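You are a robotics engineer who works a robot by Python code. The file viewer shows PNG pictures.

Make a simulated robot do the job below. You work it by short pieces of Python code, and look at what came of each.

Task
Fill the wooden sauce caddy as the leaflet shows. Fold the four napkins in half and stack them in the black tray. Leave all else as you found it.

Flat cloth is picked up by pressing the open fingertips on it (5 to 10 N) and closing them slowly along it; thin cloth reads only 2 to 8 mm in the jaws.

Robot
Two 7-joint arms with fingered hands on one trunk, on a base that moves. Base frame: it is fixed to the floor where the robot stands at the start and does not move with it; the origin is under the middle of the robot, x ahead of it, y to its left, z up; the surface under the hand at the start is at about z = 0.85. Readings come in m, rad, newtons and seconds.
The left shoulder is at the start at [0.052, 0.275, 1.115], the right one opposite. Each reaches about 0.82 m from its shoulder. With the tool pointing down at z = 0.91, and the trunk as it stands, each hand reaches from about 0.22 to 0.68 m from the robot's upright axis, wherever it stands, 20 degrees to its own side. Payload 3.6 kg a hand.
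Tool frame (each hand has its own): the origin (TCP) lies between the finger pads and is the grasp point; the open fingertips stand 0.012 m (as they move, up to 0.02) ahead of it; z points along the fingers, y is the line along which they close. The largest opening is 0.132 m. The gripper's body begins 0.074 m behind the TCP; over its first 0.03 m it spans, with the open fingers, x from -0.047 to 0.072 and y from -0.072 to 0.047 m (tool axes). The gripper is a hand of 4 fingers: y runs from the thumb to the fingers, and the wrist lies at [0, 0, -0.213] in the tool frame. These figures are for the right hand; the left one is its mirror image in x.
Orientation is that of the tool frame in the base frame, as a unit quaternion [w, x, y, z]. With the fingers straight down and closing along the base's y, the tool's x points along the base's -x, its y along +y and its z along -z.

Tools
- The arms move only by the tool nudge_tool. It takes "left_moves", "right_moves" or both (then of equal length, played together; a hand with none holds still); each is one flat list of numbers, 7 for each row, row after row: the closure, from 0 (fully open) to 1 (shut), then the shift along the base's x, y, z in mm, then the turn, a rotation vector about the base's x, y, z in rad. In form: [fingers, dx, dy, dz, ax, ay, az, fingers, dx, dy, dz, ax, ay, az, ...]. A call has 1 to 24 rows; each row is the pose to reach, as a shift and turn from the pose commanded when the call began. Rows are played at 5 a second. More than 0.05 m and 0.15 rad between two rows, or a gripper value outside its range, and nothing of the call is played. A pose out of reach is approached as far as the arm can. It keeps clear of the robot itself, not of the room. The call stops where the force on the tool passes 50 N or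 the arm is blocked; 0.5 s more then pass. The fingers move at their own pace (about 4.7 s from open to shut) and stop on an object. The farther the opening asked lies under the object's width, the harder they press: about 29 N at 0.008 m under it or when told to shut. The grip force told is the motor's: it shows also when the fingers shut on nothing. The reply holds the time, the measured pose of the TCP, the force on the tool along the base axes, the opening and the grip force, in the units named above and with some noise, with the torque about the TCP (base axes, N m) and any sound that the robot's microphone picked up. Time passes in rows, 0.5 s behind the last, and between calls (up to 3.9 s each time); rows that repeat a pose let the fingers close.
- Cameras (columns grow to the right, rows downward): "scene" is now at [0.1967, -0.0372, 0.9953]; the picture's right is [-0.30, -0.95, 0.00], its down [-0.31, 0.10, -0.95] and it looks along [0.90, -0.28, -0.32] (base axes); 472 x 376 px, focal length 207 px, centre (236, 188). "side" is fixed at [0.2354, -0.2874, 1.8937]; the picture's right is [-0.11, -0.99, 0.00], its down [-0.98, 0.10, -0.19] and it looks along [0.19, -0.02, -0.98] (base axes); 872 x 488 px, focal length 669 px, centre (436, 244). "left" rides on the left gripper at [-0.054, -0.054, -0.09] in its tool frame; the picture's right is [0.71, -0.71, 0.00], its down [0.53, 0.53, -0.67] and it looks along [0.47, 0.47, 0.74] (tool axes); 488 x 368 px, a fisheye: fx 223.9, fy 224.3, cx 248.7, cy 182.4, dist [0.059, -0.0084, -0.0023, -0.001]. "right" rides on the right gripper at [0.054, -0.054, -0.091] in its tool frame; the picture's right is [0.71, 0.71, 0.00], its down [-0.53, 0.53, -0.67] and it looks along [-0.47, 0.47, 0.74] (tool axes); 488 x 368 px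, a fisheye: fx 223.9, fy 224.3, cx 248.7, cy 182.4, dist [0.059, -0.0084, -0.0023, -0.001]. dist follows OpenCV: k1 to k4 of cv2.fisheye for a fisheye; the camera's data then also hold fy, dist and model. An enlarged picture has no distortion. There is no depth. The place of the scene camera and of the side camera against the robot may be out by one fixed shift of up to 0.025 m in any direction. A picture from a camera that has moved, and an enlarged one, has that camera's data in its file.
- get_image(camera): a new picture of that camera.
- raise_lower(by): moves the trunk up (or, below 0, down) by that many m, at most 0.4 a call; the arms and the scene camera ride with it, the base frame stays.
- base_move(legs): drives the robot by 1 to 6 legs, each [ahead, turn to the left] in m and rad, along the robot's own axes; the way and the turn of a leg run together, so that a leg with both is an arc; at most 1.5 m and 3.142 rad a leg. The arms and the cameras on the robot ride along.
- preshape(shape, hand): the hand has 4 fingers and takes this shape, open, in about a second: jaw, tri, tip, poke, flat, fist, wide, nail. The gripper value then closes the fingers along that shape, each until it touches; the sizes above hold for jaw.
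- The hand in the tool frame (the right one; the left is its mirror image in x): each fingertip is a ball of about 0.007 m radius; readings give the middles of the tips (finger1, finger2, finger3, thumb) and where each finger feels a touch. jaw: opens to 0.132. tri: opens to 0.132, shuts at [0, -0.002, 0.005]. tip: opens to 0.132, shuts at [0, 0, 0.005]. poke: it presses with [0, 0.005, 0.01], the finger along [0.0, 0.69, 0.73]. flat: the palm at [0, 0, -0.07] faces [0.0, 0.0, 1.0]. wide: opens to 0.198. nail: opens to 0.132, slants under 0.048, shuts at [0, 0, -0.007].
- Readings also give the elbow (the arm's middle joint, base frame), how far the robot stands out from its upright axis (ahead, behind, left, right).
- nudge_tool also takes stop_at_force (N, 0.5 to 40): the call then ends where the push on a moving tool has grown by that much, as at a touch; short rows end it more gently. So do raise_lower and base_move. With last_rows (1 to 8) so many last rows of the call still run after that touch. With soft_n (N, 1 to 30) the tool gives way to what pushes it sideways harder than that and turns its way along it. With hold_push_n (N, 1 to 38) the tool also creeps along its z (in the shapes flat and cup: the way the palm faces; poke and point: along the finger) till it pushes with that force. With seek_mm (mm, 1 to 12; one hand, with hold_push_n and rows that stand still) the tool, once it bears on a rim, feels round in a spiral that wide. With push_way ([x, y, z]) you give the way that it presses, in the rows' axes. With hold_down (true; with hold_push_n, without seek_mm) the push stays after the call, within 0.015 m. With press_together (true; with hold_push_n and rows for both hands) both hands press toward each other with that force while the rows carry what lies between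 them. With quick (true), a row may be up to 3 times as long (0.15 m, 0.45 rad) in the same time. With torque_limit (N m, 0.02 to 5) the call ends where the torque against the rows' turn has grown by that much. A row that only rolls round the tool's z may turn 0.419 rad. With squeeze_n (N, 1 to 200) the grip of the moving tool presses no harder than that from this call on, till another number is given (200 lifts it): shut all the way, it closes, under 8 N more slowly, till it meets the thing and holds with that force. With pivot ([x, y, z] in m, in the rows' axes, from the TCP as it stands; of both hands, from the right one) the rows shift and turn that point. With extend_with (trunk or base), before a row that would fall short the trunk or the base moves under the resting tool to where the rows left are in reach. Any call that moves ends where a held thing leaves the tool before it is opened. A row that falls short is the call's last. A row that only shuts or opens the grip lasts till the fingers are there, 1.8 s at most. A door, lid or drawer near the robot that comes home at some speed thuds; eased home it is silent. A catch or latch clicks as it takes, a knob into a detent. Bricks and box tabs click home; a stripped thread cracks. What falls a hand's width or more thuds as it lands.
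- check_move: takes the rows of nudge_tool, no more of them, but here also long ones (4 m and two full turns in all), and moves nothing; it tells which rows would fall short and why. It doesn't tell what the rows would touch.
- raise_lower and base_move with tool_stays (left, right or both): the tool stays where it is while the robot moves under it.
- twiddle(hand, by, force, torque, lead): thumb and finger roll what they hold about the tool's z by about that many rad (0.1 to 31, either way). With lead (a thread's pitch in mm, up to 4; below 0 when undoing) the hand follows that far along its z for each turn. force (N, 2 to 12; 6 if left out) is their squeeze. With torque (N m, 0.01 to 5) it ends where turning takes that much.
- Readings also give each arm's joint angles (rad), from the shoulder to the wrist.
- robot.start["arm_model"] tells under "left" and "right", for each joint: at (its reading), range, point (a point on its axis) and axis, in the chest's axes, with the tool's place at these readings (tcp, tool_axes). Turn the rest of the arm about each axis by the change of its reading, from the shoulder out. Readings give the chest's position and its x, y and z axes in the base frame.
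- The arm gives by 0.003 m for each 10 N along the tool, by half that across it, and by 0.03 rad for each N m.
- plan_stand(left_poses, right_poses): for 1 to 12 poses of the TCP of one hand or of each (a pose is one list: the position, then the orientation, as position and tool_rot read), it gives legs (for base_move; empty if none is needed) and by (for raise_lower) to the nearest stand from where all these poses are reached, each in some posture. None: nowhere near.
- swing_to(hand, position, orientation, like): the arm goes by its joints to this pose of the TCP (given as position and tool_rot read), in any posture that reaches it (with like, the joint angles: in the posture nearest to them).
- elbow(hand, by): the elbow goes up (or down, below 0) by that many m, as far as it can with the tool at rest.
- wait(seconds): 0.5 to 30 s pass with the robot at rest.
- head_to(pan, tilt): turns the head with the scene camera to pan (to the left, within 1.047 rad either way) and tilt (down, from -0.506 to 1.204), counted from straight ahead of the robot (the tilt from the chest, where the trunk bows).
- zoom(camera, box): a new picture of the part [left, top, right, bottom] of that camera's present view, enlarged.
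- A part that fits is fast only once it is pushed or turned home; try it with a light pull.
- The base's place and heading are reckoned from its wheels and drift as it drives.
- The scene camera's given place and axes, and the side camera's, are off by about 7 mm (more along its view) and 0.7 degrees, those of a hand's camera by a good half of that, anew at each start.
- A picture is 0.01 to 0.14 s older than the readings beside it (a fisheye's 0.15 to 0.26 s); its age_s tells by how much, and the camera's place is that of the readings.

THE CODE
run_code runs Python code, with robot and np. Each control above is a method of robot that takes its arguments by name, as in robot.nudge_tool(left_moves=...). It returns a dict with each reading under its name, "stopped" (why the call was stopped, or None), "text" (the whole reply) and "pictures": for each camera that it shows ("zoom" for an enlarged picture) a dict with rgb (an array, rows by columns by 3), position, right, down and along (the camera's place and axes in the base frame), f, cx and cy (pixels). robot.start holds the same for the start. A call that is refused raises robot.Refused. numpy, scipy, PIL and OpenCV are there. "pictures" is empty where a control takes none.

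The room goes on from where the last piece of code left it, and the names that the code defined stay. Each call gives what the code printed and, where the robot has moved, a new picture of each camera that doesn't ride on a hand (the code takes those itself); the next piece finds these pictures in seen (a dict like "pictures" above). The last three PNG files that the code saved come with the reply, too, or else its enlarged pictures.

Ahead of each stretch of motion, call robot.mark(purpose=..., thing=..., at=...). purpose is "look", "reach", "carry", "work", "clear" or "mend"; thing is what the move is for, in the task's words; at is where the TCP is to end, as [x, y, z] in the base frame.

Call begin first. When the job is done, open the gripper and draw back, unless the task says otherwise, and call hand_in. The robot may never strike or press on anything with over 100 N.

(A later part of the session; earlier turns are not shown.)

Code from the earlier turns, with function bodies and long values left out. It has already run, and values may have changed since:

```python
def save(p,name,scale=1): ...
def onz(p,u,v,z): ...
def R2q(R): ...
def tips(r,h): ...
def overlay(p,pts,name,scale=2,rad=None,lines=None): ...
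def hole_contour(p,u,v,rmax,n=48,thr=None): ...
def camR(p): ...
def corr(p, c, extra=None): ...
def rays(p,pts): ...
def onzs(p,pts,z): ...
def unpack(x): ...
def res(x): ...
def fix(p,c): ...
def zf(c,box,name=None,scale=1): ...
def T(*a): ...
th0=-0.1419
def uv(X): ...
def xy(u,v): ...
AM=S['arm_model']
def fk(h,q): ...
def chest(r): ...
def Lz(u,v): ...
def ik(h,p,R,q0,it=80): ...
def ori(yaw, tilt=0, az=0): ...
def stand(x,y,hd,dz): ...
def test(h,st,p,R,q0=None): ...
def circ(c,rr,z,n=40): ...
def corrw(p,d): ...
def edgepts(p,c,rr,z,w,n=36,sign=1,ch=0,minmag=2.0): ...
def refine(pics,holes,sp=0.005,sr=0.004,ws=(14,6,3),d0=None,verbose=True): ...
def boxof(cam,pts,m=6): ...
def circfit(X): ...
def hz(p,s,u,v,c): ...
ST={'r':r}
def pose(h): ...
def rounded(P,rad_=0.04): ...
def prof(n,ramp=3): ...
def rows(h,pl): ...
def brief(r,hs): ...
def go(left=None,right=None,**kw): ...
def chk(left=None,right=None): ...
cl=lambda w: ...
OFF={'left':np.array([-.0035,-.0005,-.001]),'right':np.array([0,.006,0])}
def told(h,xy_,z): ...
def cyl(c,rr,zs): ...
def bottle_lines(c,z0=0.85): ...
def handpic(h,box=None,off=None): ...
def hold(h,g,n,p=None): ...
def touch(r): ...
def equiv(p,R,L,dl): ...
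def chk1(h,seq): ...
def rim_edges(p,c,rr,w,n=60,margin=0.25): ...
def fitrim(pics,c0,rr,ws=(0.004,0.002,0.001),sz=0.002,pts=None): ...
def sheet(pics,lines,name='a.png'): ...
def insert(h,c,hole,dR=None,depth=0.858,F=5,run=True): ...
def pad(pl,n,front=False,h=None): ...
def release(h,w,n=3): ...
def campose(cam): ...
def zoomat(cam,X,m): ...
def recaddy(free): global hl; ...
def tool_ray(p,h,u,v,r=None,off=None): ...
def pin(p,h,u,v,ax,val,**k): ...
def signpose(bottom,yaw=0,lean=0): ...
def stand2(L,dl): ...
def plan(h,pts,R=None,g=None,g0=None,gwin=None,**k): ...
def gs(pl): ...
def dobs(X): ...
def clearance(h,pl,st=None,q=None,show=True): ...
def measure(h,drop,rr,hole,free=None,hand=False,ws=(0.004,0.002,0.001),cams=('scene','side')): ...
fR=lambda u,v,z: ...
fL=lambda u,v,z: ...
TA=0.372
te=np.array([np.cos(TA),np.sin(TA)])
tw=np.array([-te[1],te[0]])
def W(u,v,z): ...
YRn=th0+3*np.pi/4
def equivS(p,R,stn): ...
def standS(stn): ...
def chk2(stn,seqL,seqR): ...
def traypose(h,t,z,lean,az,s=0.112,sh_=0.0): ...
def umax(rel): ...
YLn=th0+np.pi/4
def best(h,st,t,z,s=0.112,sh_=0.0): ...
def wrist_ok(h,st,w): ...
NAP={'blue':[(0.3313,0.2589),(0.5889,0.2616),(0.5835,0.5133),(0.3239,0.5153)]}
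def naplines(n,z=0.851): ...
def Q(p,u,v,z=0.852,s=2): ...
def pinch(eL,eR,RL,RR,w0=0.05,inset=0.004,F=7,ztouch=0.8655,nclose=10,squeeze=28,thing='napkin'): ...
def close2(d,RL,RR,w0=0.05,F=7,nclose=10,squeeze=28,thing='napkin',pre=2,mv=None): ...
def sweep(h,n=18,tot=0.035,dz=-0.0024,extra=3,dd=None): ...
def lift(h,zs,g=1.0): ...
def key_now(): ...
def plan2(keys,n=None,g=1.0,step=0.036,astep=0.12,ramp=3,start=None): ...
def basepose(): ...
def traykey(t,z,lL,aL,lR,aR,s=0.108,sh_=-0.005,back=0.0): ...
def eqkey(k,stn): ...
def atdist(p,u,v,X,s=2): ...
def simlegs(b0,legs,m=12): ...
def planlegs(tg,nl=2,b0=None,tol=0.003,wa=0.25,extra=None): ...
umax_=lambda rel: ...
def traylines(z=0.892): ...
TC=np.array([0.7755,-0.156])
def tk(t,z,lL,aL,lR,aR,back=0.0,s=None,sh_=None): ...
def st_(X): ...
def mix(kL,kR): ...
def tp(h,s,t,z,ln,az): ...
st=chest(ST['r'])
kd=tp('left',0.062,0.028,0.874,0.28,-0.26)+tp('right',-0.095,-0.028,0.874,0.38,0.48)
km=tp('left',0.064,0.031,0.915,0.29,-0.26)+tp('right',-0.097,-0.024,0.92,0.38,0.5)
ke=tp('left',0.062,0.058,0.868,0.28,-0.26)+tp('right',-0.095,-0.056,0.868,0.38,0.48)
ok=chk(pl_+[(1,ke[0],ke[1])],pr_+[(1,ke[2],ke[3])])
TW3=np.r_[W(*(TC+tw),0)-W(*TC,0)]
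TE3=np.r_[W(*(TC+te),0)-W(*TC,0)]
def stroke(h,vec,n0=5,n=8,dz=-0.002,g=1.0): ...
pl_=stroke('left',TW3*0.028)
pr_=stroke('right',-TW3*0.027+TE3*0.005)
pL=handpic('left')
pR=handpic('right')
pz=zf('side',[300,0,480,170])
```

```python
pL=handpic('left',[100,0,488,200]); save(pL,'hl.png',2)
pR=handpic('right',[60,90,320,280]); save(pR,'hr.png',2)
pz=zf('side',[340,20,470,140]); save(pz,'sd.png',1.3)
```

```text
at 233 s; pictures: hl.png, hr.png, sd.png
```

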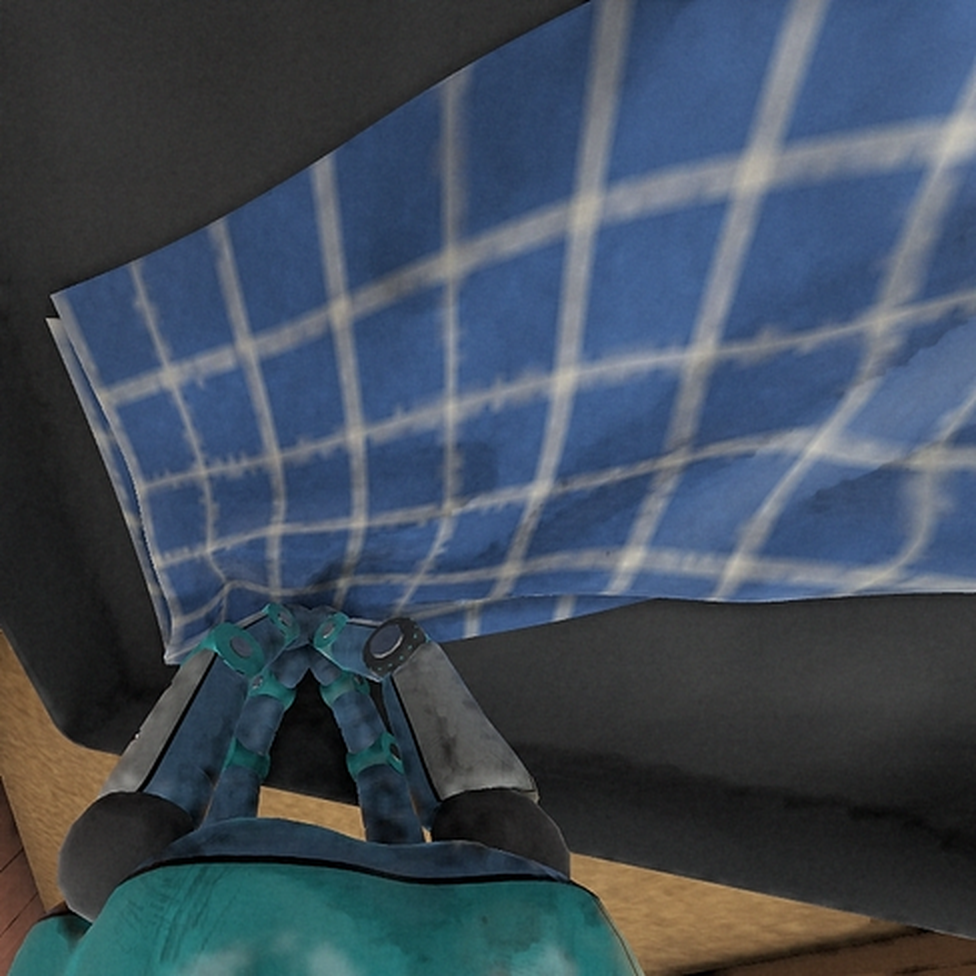

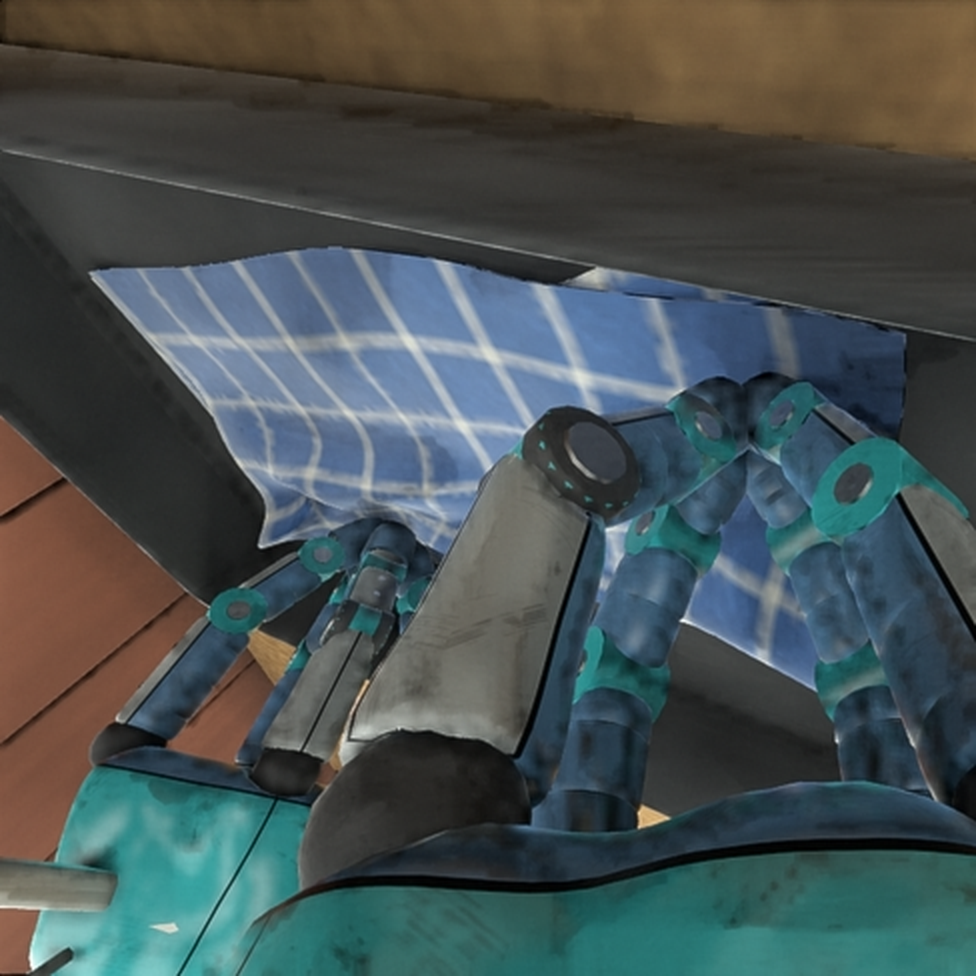

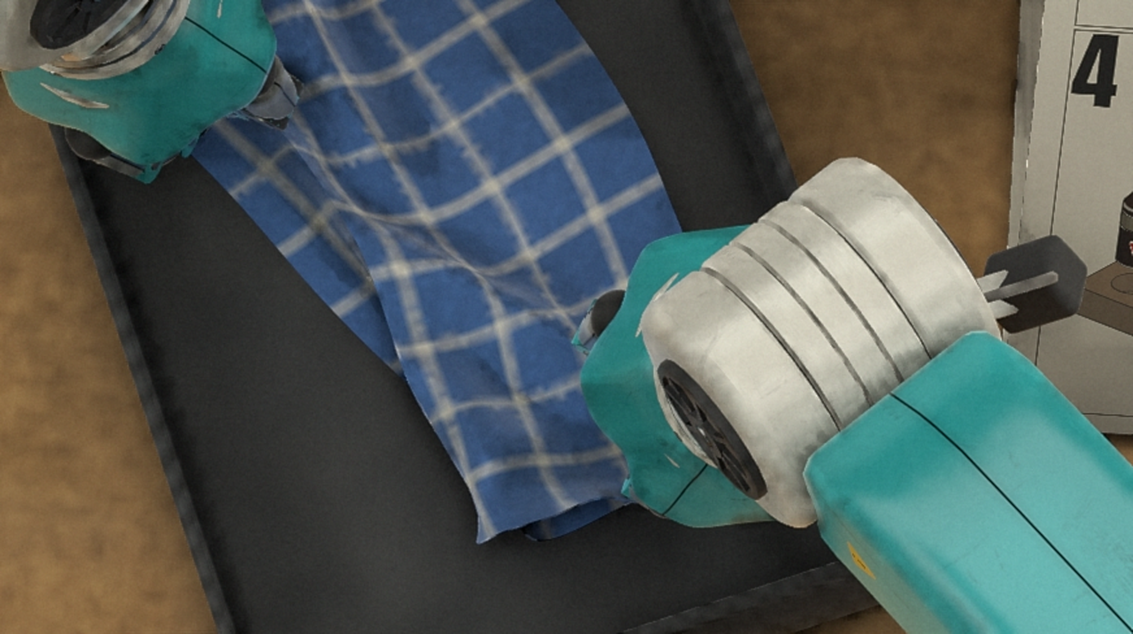

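```python
pl_=stroke('left',-TW3*0.017+TE3*0.0,n0=0,n=9,dz=-0.0008); pr_=stroke('right',TW3*0.040-TE3*0.013,n0=0,n=9,dz=-0.0008)
if chk(pl_,pr_):
    robot.mark(purpose='mend',thing='blue napkin',at=[float(x) for x in pl_[-1][1]])
    r=go(pl_,pr_,hold_push_n=3)
    pL=handpic('left'); save(pL,'hl.png',2)
    pR=handpic('right'); save(pR,'hr.png',2)
    pz=zf('side',[300,0,480,170]); save(pz,'sd.png',1.3)
```

```text
every row is in reach
left t 235.4 pos [0.7997, -0.2095, 0.867] zdir [ 0.254 -0.113 -0.961] yaw -0.549 F [-0.4, 0.4, 2.2] w 0.0 grip 8.1 q [1.403, 0.611, -1.566, 0.855, -1.545, 1.011, -1.211]
right t 235.4 pos [0.6548, -0.3017, 0.868] zdir [ 0.355  0.129 -0.926] yaw 0.983 F [0.7, -1.1, 5.2] w 0.0 grip 8.0 q [1.482, 0.014, -1.435, 0.794, -1.777, 0.991, 1.318]
left joints allow a turn about the tool's z of: [1.745, -4.189]
right joints allow a turn about the tool's z of: [1.745, -4.189]
at 236 s; pictures: scene, side, hl.png, hr.png, sd.png
```

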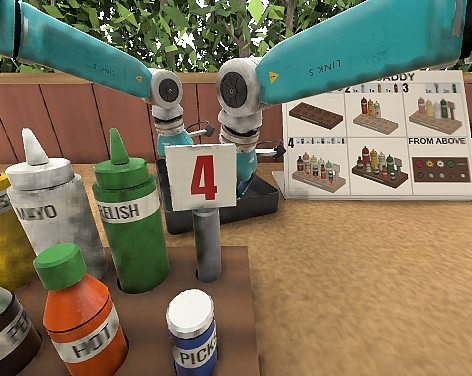

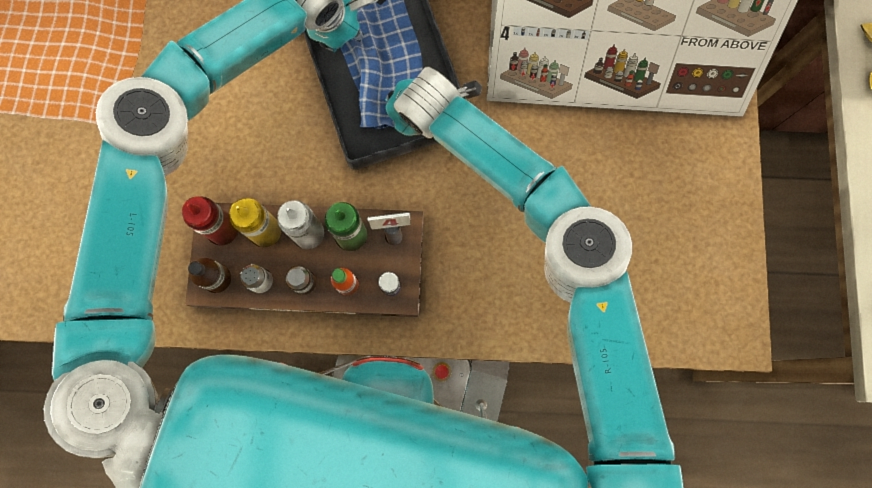

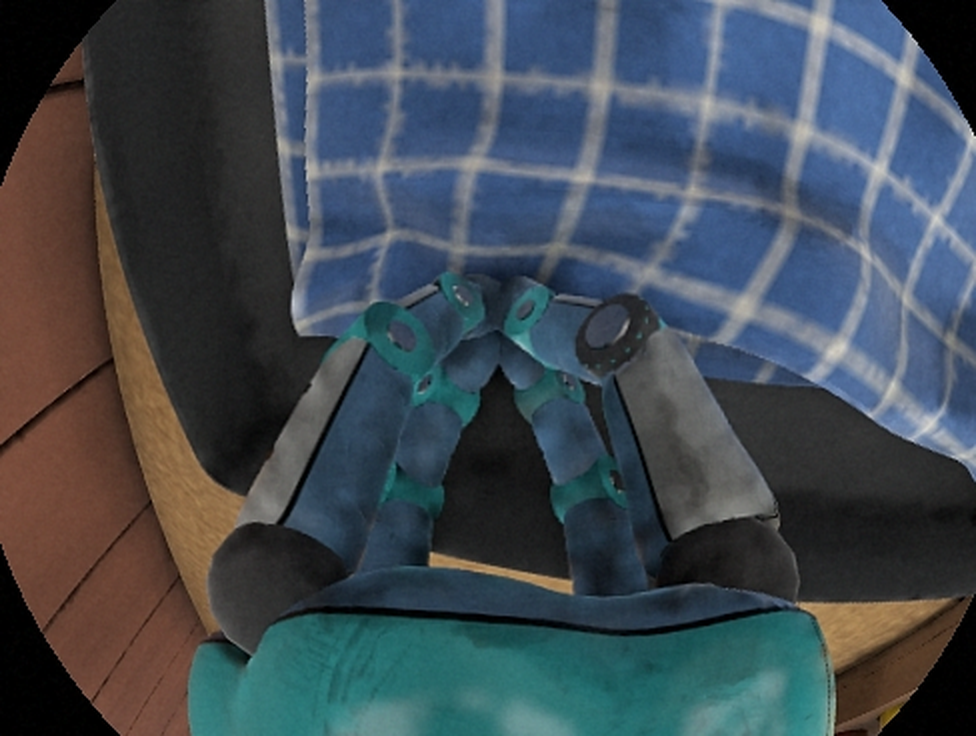

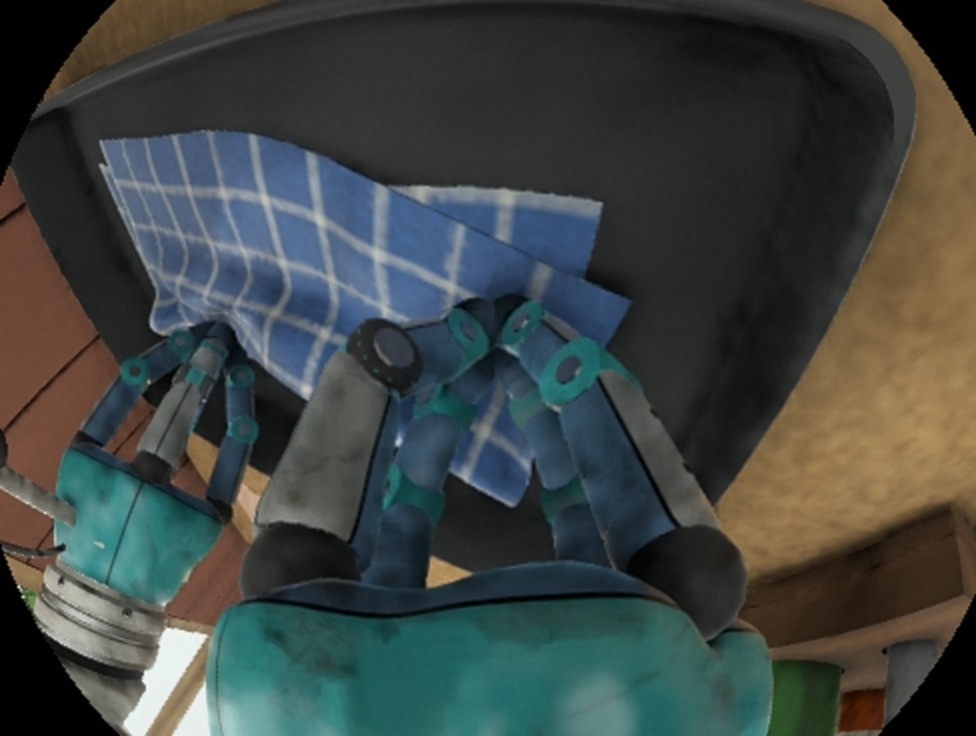

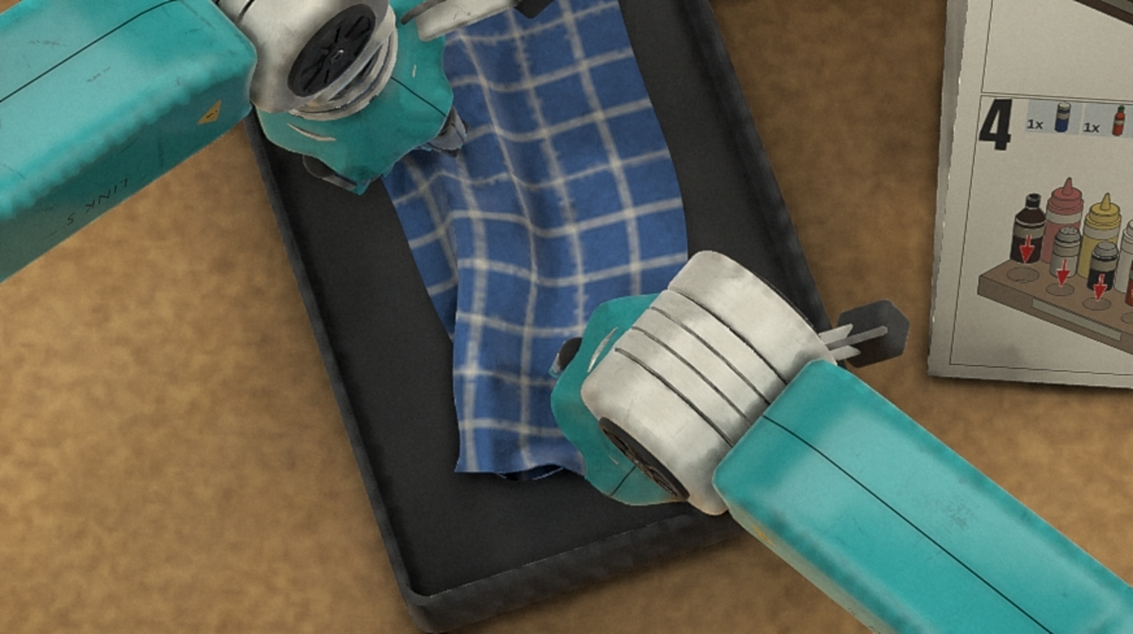

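```python
k0=key_now()
k1=(k0[0]+[0,0,0.025],k0[1],k0[2]+[0,0,0.025],k0[3])
k2=tp('left',0.075,0.025,0.93,0.32,-0.26)+tp('right',-0.09,0.04,0.93,0.46,0.72)
pl_,pr_=plan2([k1,k2],n=6,g=1.0,ramp=2)
print(clearance('right',pr_,show=False)[1])
if chk(pl_,pr_):
    robot.mark(purpose='mend',thing='blue napkin',at=[float(x) for x in pl_[-1][1]])
    r=go(pl_,pr_)
    pL=handpic('left',[160,0,488,220]); save(pL,'hl.png',2)
    pR=handpic('right',[50,0,340,200]); save(pR,'hr.png',2)
    pz=zf('side',[300,0,480,170]); save(pz,'sd.png',1.3)
```

```text
[0.0915 0.1083 0.1781 0.0764]
every row is in reach
left t 237.2 pos [0.816, -0.2203, 0.9296] zdir [ 0.291 -0.124 -0.949] yaw -0.549 F [-0.4, 0.1, 0.3] w 0.0 grip 2.8 q [1.496, 0.628, -1.538, 0.845, -1.531, 1.079, -1.227]
right t 237.2 pos [0.6525, -0.2452, 0.9277] zdir [ 0.366  0.244 -0.898] yaw 0.977 F [-0.2, -0.1, -0.6] w 0.0 grip 3.0 q [1.564, -0.002, -1.347, 0.841, -1.719, 1.009, 1.367]
left joints allow a turn about the tool's z of: [1.745, -4.189]
right joints allow a turn about the tool's z of: [1.571, -4.363]
at 237 s; pictures: scene, side, hl.png, hr.png, sd.png
```

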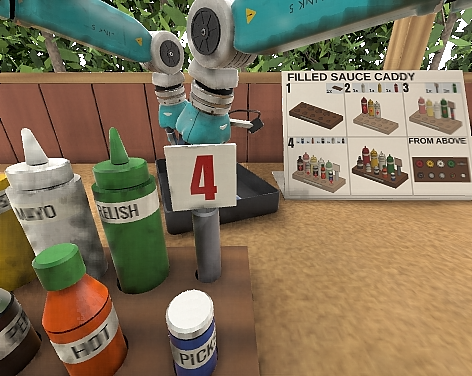

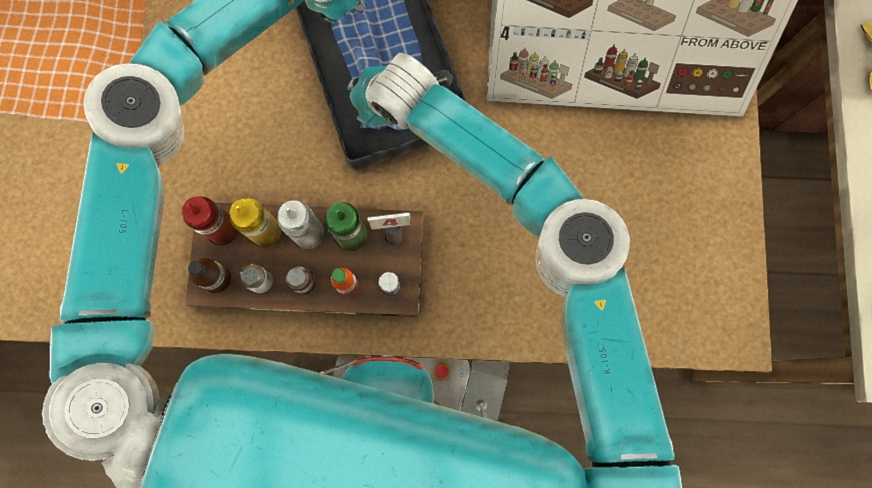

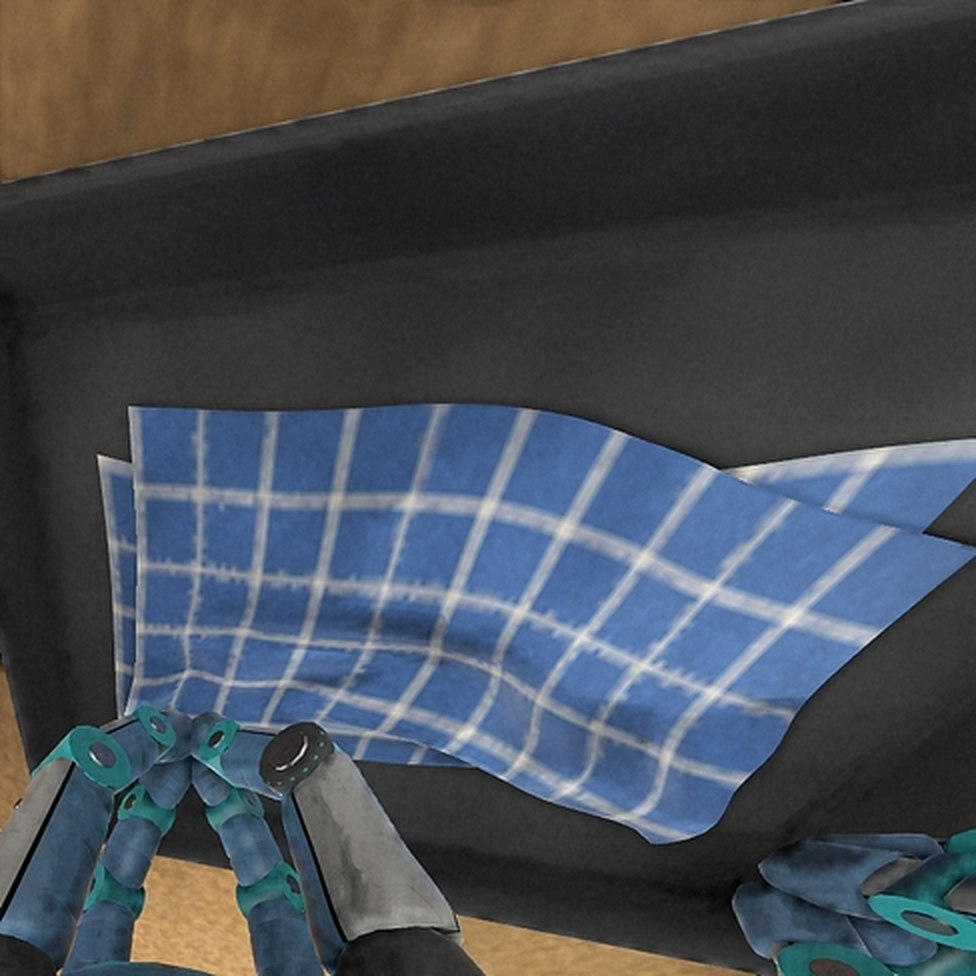

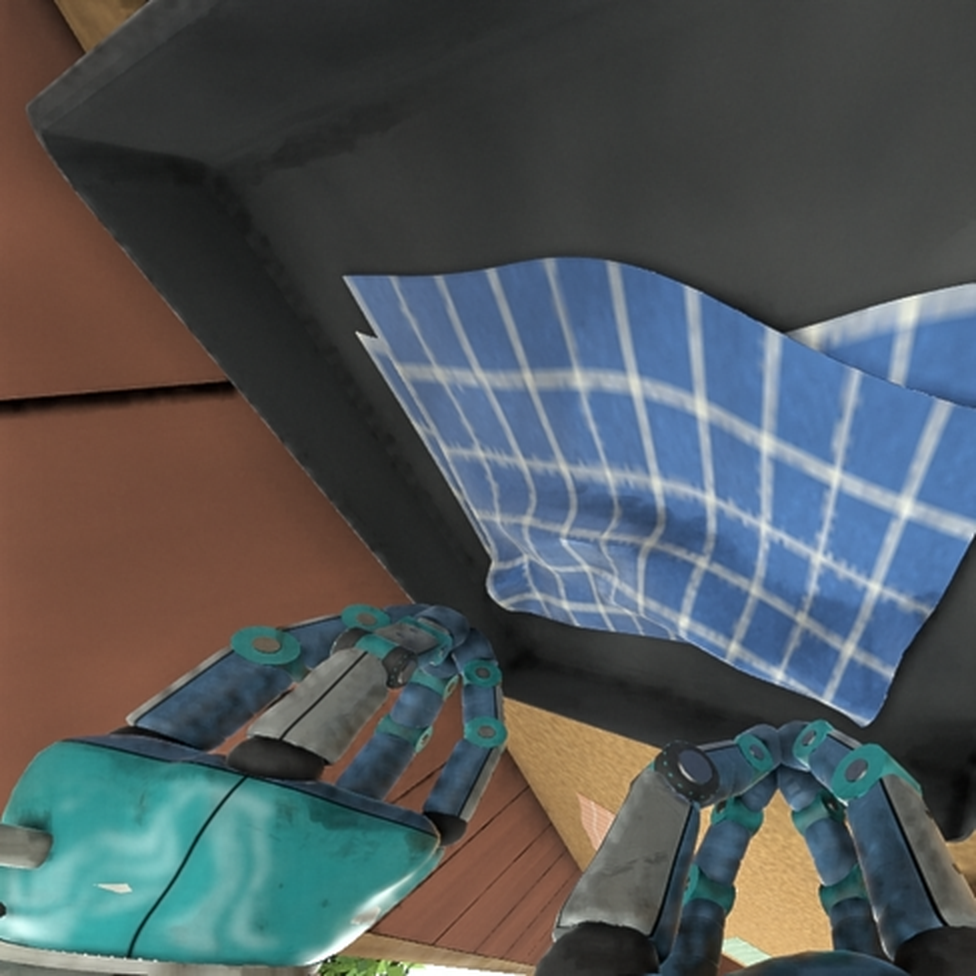

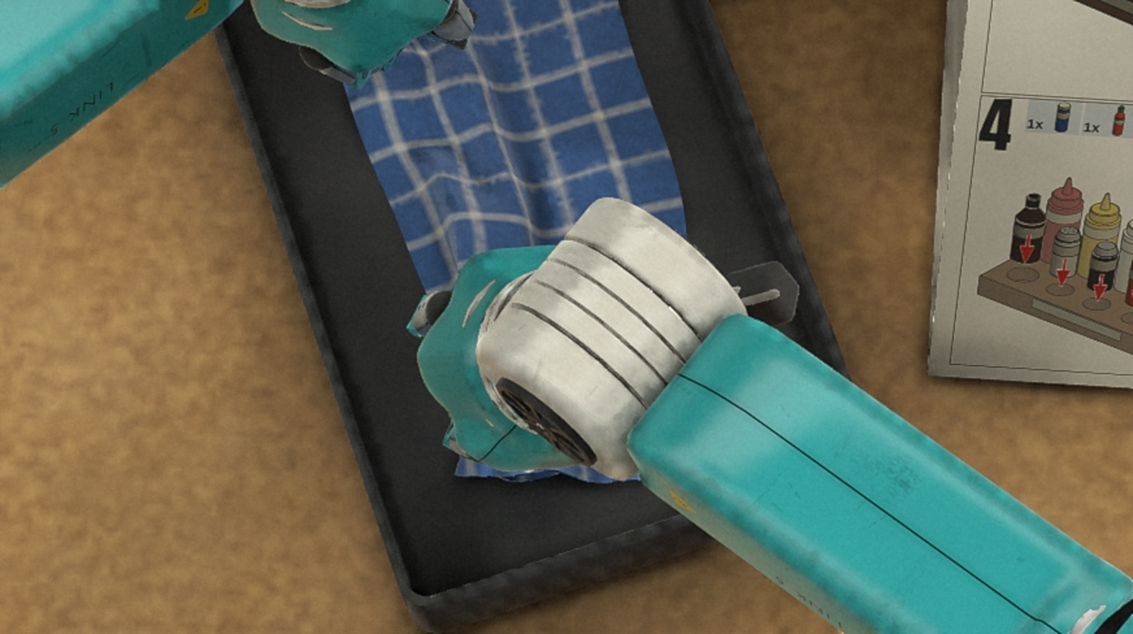

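```python
for nm,a,b in(('near fold',(655,843),(868,725)),('l4c9',(645,808),(830,697)),('l4c8',(565,793),(783,675)),('l4c7',(512,768),(735,655)),('l4c6',(463,738),(686,630)),('l3c9',(665,762),(853,653)),('l3c6',(498,672),(702,567)),('l3c5',(437,657),(648,545)),('l2c9',(712,693),(876,586)),('far top',(129,406),(344,276)),('far bottom',(98,455),(355,331)),('hemc5',(528,410),(615,262))):
    X,e=T((pL,2,*a),(pR,2,*b)); print(nm,st_(X),round(X[2],4),e)
print('fold far',st_(onz(pR,500/2,607/2,0.858)),'fold mid',st_(onz(pL,400/2,765/2,0.856)))
```

```text
near fold [-0.1056  0.0651] 0.8654 [0.5 0.5]
l4c9 [-0.0883  0.0475] 0.8724 [1.5 1.5]
l4c8 [-0.0641  0.0467] 0.868 [0.4 0.4]
l4c7 [-0.0415  0.039 ] 0.8702 [1.5 1.5]
l4c6 [-0.0195  0.0288] 0.8729 [2.4 2.4]
l3c9 [-0.0932  0.0323] 0.8613 [1.1 1.1]
l3c6 [-0.0263  0.0058] 0.8619 [2.6 2.6]
l3c5 [-0.0031  0.0006] 0.8642 [1.5 1.5]
l2c9 [-0.0969  0.0075] 0.8549 [1.4 1.4]
far top [ 0.1207 -0.0738] 0.8512 [3.7 3.7]
far bottom [ 0.135 -0.061] 0.8504 [3.4 3.4]
hemc5 [-0.0078 -0.0681] 0.8514 [2.9 2.9]
fold far [0.1408 0.0542] fold mid [-0.0062  0.0487]
at 237 s; pictures: none, as the robot has not moved
```

```python
def pinchposes(eR_,eL_,w0,lnL,lnR,z=0.861,ins=0.02,off=True):
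    # eR_,eL_: ends of the middle line (u,v); lean>0: wrist outward, outer pair bears; lean<0: inner pair bears
    a_=W(*eL_,z); b_=W(*eR_,z); dd=(a_-b_)/np.linalg.norm(a_-b_); psi=np.arctan2(dd[1],dd[0]); hs_=(w0/2+0.007)/np.sqrt(2)
    out=[]
    for h,E,sg,ln_,y0 in(('left',a_,1,lnL,np.pi/4),('right',b_,-1,lnR,3*np.pi/4)):
        o=dd*sg; az=np.arctan2(-o[1],-o[0]); R=ori(psi-np.pi/2+y0,ln_,az)
        tip=E-o*ins; tip[2]=z-0.005     # middle of the bearing pair (ball centres)
        side=R.apply(ori(psi-np.pi/2+y0).inv().apply(o))*np.sign(ln_)
        f_=lambda hh: tip-side*hh-R.apply([0,0,0.005])-(OFF[h] if off else 0)
        out.append((f_(hs_),R,f_(0.006)))
    return out
W0=0.088
for u0 in (0.14,0.15):
  for ln_ in (0.07,0.15,0.25):
    (a0,Ra,a1),(b0,Rb,b1)=pinchposes((0.7625,0.261),(0.7795,0.513),W0,ln_,ln_)
    stn=(u0,0.387,-0.02); st=standS(stn)
    D=lambda h,p,R,dz: np.linalg.norm(st[1].inv().apply(p-R.apply([0,0,.213])-st[0]-[0,0,dz])-np.array(AM[h]['point'][1]))
    print(u0,ln_,[round(D(h,p,R,dz),3) for dz in (0,-0.08,-0.12) for h,p,R in(('left',a0,Ra),('right',b0,Rb))])
print(uv(a0),uv(a1),uv(b0),uv(b1),a0[2],a1[2])
print(chk2((0.15,0.387,-0.02),[(a0,Ra)],[(b0,Rb)]))
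```

```text
0.14 0.07 [np.float64(0.63), np.float64(0.634), np.float64(0.62), np.float64(0.623), np.float64(0.618), np.float64(0.622)]
0.14 0.15 [np.float64(0.626), np.float64(0.627), np.float64(0.616), np.float64(0.617), np.float64(0.614), np.float64(0.616)]
0.14 0.25 [np.float64(0.622), np.float64(0.62), np.float64(0.611), np.float64(0.61), np.float64(0.61), np.float64(0.608)]
0.15 0.07 [np.float64(0.621), np.float64(0.624), np.float64(0.61), np.float64(0.614), np.float64(0.609), np.float64(0.612)]
0.15 0.15 [np.float64(0.617), np.float64(0.618), np.float64(0.606), np.float64(0.607), np.float64(0.604), np.float64(0.606)]
0.15 0.25 [np.float64(0.613), np.float64(0.611), np.float64(0.602), np.float64(0.6), np.float64(0.6), np.float64(0.599)]
[0.7774 0.4627] [0.7794 0.4917] [0.7701 0.3151] [0.7681 0.2861] 0.8697665539898981 0.8623289858640804
left hand would fall short: row 1 (row 1: the arm is stretched; short by 0.032 m and 0.209 rad; the last pose is in reach with the trunk moved by -0.05 m; with extend_wit | right hand would fall short: row 1 (row 1: the arm is stretched; short by 0.01 m and 0.035 rad; the last pose is in reach with the trunk moved by -0.05 m; with extend_wit
at 237 s; pictures: scene, side
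```

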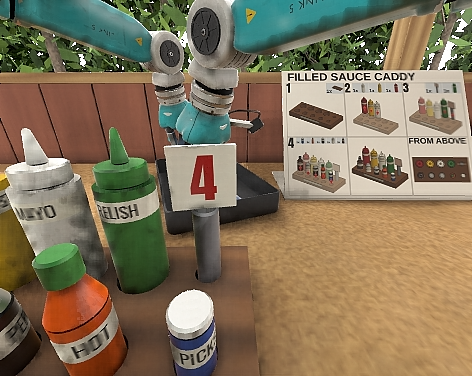

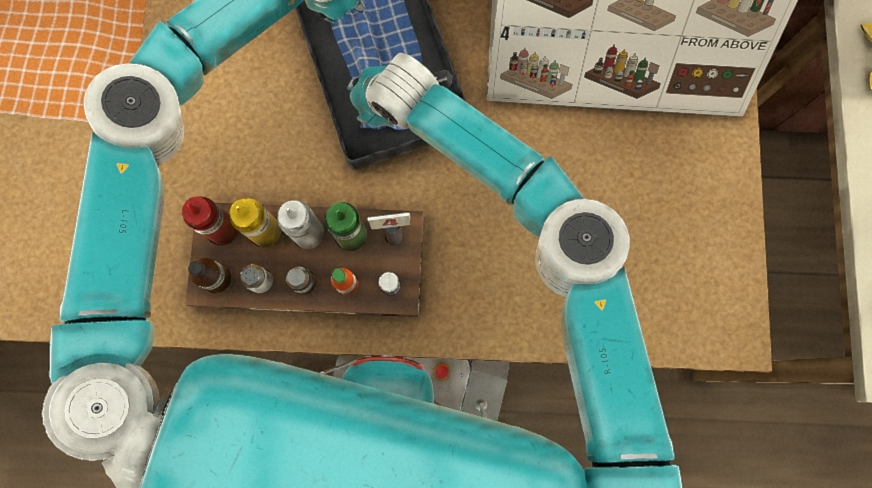

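```python
O_=(0.13,0.385,0.0)
(a0,Ra,a1),(b0,Rb,b1)=pinchposes((0.69,0.265),(0.707,0.517),W0,0.07,0.07)
kO=(a0+[0,0,0.2]-0.04*np.r_[xy(1,0)-xy(0,0),0],Ra,b0+[0,0,0.2]-0.04*np.r_[xy(1,0)-xy(0,0),0],Rb)
kc=eqkey(kO,O_); k0=key_now()
k1=(k0[0]+[-0.01,0.003,0.09],k0[1],k0[2]+[0,0,0.10],k0[3])
pl_,pr_=plan2([k1,kc],g=cl(W0))
print(len(pl_),kc[0].round(3),kc[2].round(3)); chk(pl_,pr_)
print(clearance('left',pl_,show=False)[1],clearance('right',pr_,show=False)[1])
for nl in (3,4):
    for s_ in planlegs(O_,nl,tol=0.004)[:3]: print(np.round(s_[0],3),np.round(s_[1],3))
print(chk2(O_,[(a0,Ra)],[(b0,Rb)]))
```

```text
14 [ 0.623 -0.323  1.064] [ 0.566 -0.455  1.064]
every row is in reach
[0.172  0.1533 0.2784 0.1135] [0.1057 0.1084 0.1784 0.094 ]
1.751 [-0.23  -1.362 -0.564  0.006  0.221  1.569]
1.751 [-0.23  -1.362 -0.564  0.007  0.221  1.569]
1.813 [-0.194  1.782  0.555  0.005  0.221 -1.574]
1.538 [-0.211 -1.252 -0.445  0.    -0.     1.458  0.187  0.007]
1.538 [-0.211 -1.25  -0.446 -0.     0.     1.456  0.188  0.007]
1.603 [-0.279  0.004 -0.     1.45   0.462 -0.     0.173 -1.241]
every row is in reach
at 237 s; pictures: scene, side
```

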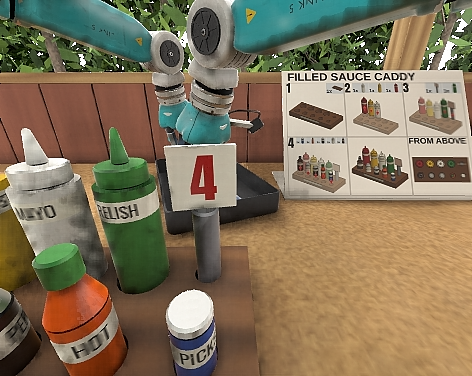

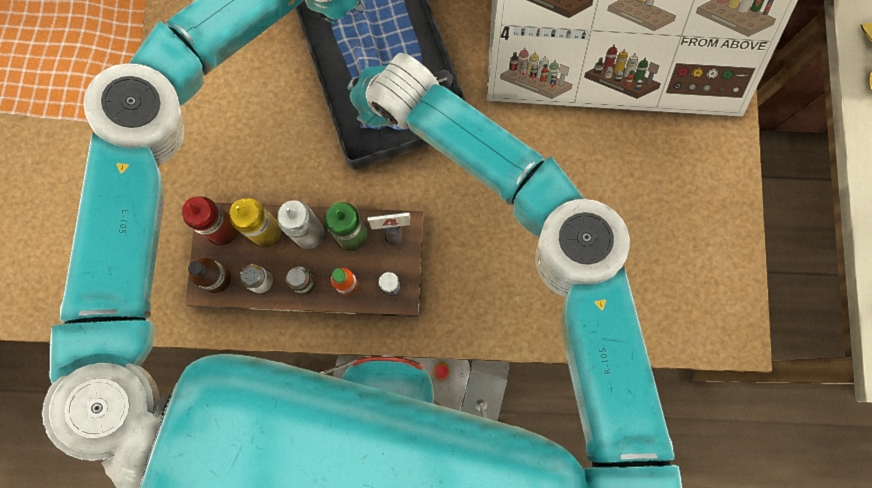

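```python
O_=(0.125,0.385,0.0)
U3=np.r_[xy(1,0)-xy(0,0),0]; V3=np.r_[xy(0,1)-xy(0,0),0]; Z3=np.array([0,0,1.0])
kO=(a0+0.225*Z3-0.05*U3,Ra,b0+0.225*Z3-0.05*U3,Rb)
kc=eqkey(kO,O_); k0=key_now()
k1=(k0[0]+[-0.02,0.003,0.09],k0[1],k0[2]+[-0.003,0,0.10],k0[3])
pl_,pr_=plan2([k1,kc],g=cl(W0)); print(gs(pl_))
sol=[s_ for s_ in planlegs(O_,4,tol=0.0,extra=lambda S_:S_[:,2]+0.25)]
print([(np.round(s_[0],3),np.round(s_[1],3)) for s_ in sol])
if chk(pl_,pr_):
    robot.mark(purpose='clear',thing='blue napkin',at=[float(x) for x in pl_[-1][1]])
    r=go(pl_,pr_,squeeze_n=25)
    pL=handpic('left'); save(pL,'hl.png',2)
    pz=zf('side',[290,0,480,180]); save(pz,'sd.png',1.3)
```

```text
[0.33, 0.33, 0.33, 0.33, 0.33, 0.33, 0.33, 0.33, 0.33, 0.33, 0.33, 0.33, 0.33, 0.33]
[(np.float64(1.605), array([-0.283,  0.004,  0.   ,  1.451,  0.461, -0.   ,  0.172, -1.242])), (np.float64(1.605), array([-0.283,  0.004,  0.   ,  1.451,  0.461, -0.   ,  0.172, -1.241])), (np.float64(1.814), array([-0.201,  1.785,  0.52 ,  0.005,  0.213, -1.122,  0.036, -0.455])), (np.float64(2.089), array([-0.037, -0.037, -0.442, -0.   ,  0.012,  1.833,  0.727, -1.583]))]
every row is in reach
left t 240.5 pos [0.618, -0.3209, 1.0881] zdir [-0.031 -0.063 -0.998] yaw 0.369 F [0.1, 0.4, 0.5] w 0.0893 grip 0.1 q [1.829, 0.599, -1.452, 1.192, -1.203, 1.532, 0.108]
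right t 240.5 pos [0.5616, -0.453, 1.0881] zdir [ 0.032  0.063 -0.997] yaw 1.931 F [0.0, 0.2, -0.3] w 0.0894 grip 0.2 q [1.707, 0.548, -1.206, 1.215, -1.407, 1.658, 0.314]
left joints allow a turn about the tool's z of: [3.142, -3.316]
right joints allow a turn about the tool's z of: [2.618, -3.316]
at 240 s; pictures: scene, side, hl.png, sd.png
```

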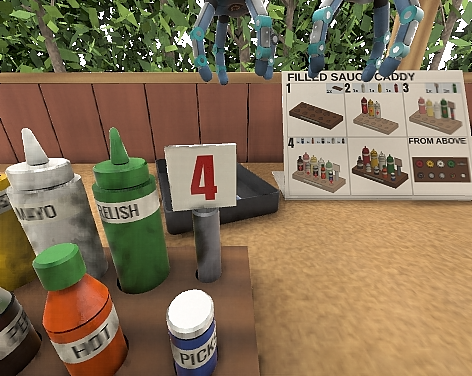

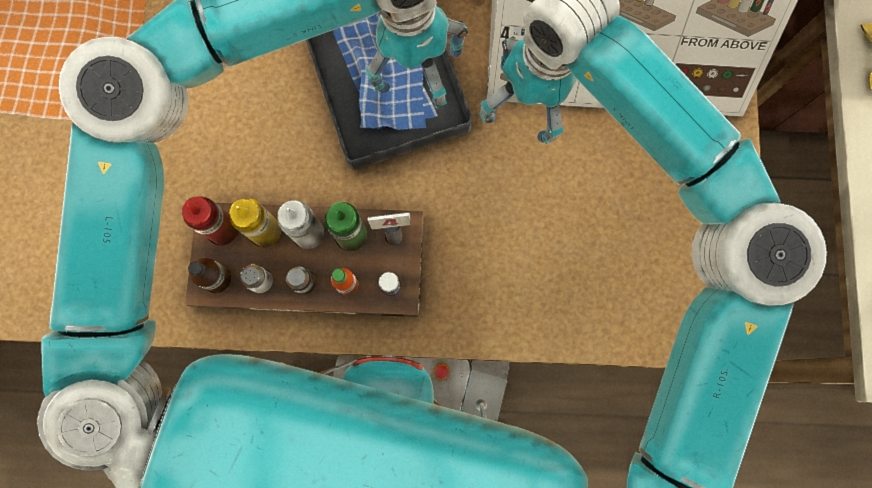

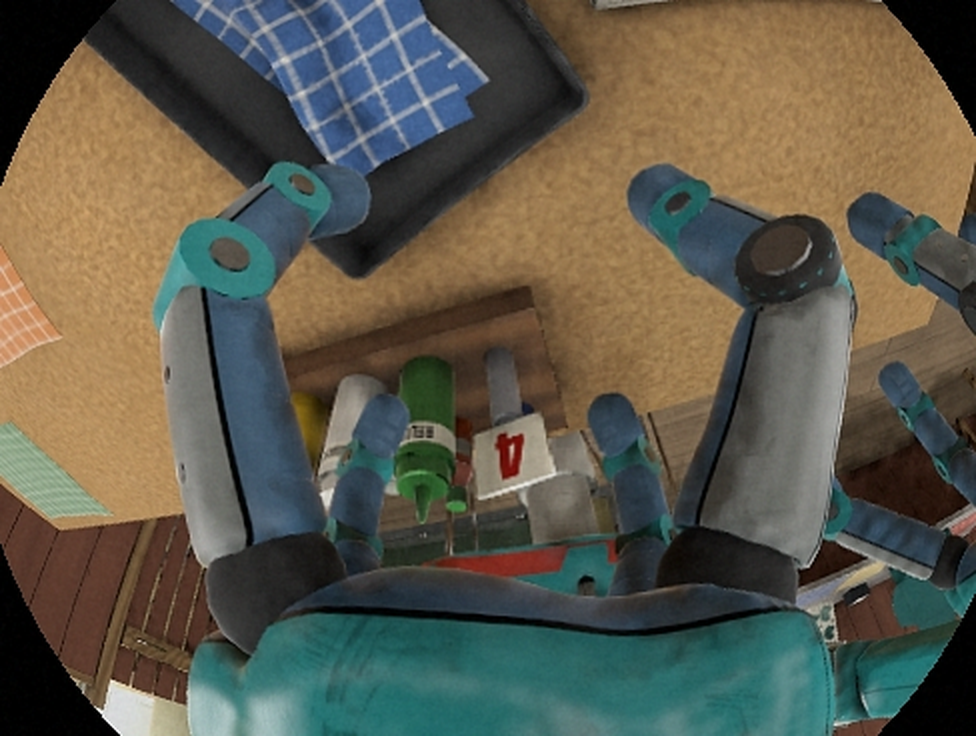

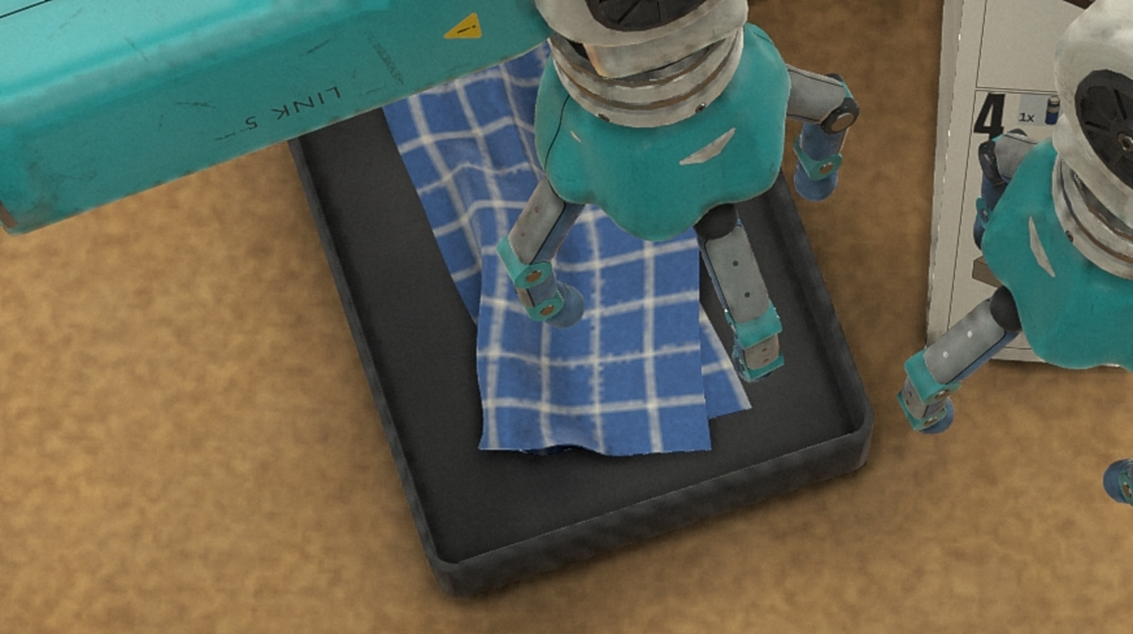

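```python
robot.mark(purpose='reach',thing='orange napkin',at=[float(x) for x in kO[0]])
r=robot.base_move(legs=[[-0.285,0],[0,1.455],[0.461,0],[0.170,-1.242]]); ST['r']=r; brief(r,['left','right']); print(basepose())
r=robot.head_to(pan=0.0,tilt=0.55); ST['r']=r
OFF={'left':np.array([-0.002,-0.003,0]),'right':np.array([-0.004,0,0])}
NAP['orange']=[(0.637,0.268),(0.888,0.254),(0.905,0.506),(0.654,0.520)]
NAP['green']=[(0.320,0.579),(0.576,0.555),(0.591,0.811),(0.335,0.835)]
NAP['purple']=[(0.651,0.560),(0.905,0.571),(0.894,0.827),(0.640,0.816)]
allnap=lambda: sum([naplines(n) for n in('orange','green','purple')],[])
ps=campose('scene'); overlay(ps,None,'sc.png',2,lines=allnap())
pL=handpic('left',[100,0,440,220]); overlay(pL,None,'hl.png',2,lines=naplines('orange'))
pR=handpic('right',[50,0,390,220]); overlay(pR,None,'hr.png',2,lines=naplines('orange'))
```

```text
left t 252.0 pos [0.7153, 0.4287, 1.0881] zdir [-0.014 -0.067 -0.998] yaw 0.613 F [-0.1, -0.2, 0.3] w 0.0893 grip 0.1 q [1.845, 0.602, -1.482, 1.194, -1.178, 1.515, 0.101]
right t 252.0 pos [0.6931, 0.2859, 1.0881] zdir [ 0.013  0.068 -0.998] yaw 2.177 F [0.0, 0.0, -0.2] w 0.0894 grip 0.1 q [1.707, 0.55, -1.206, 1.213, -1.405, 1.662, 0.316]
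[0.1203 0.4289 0.0349]
at 253 s; pictures: scene, side, sc.png, hl.png, hr.png
```

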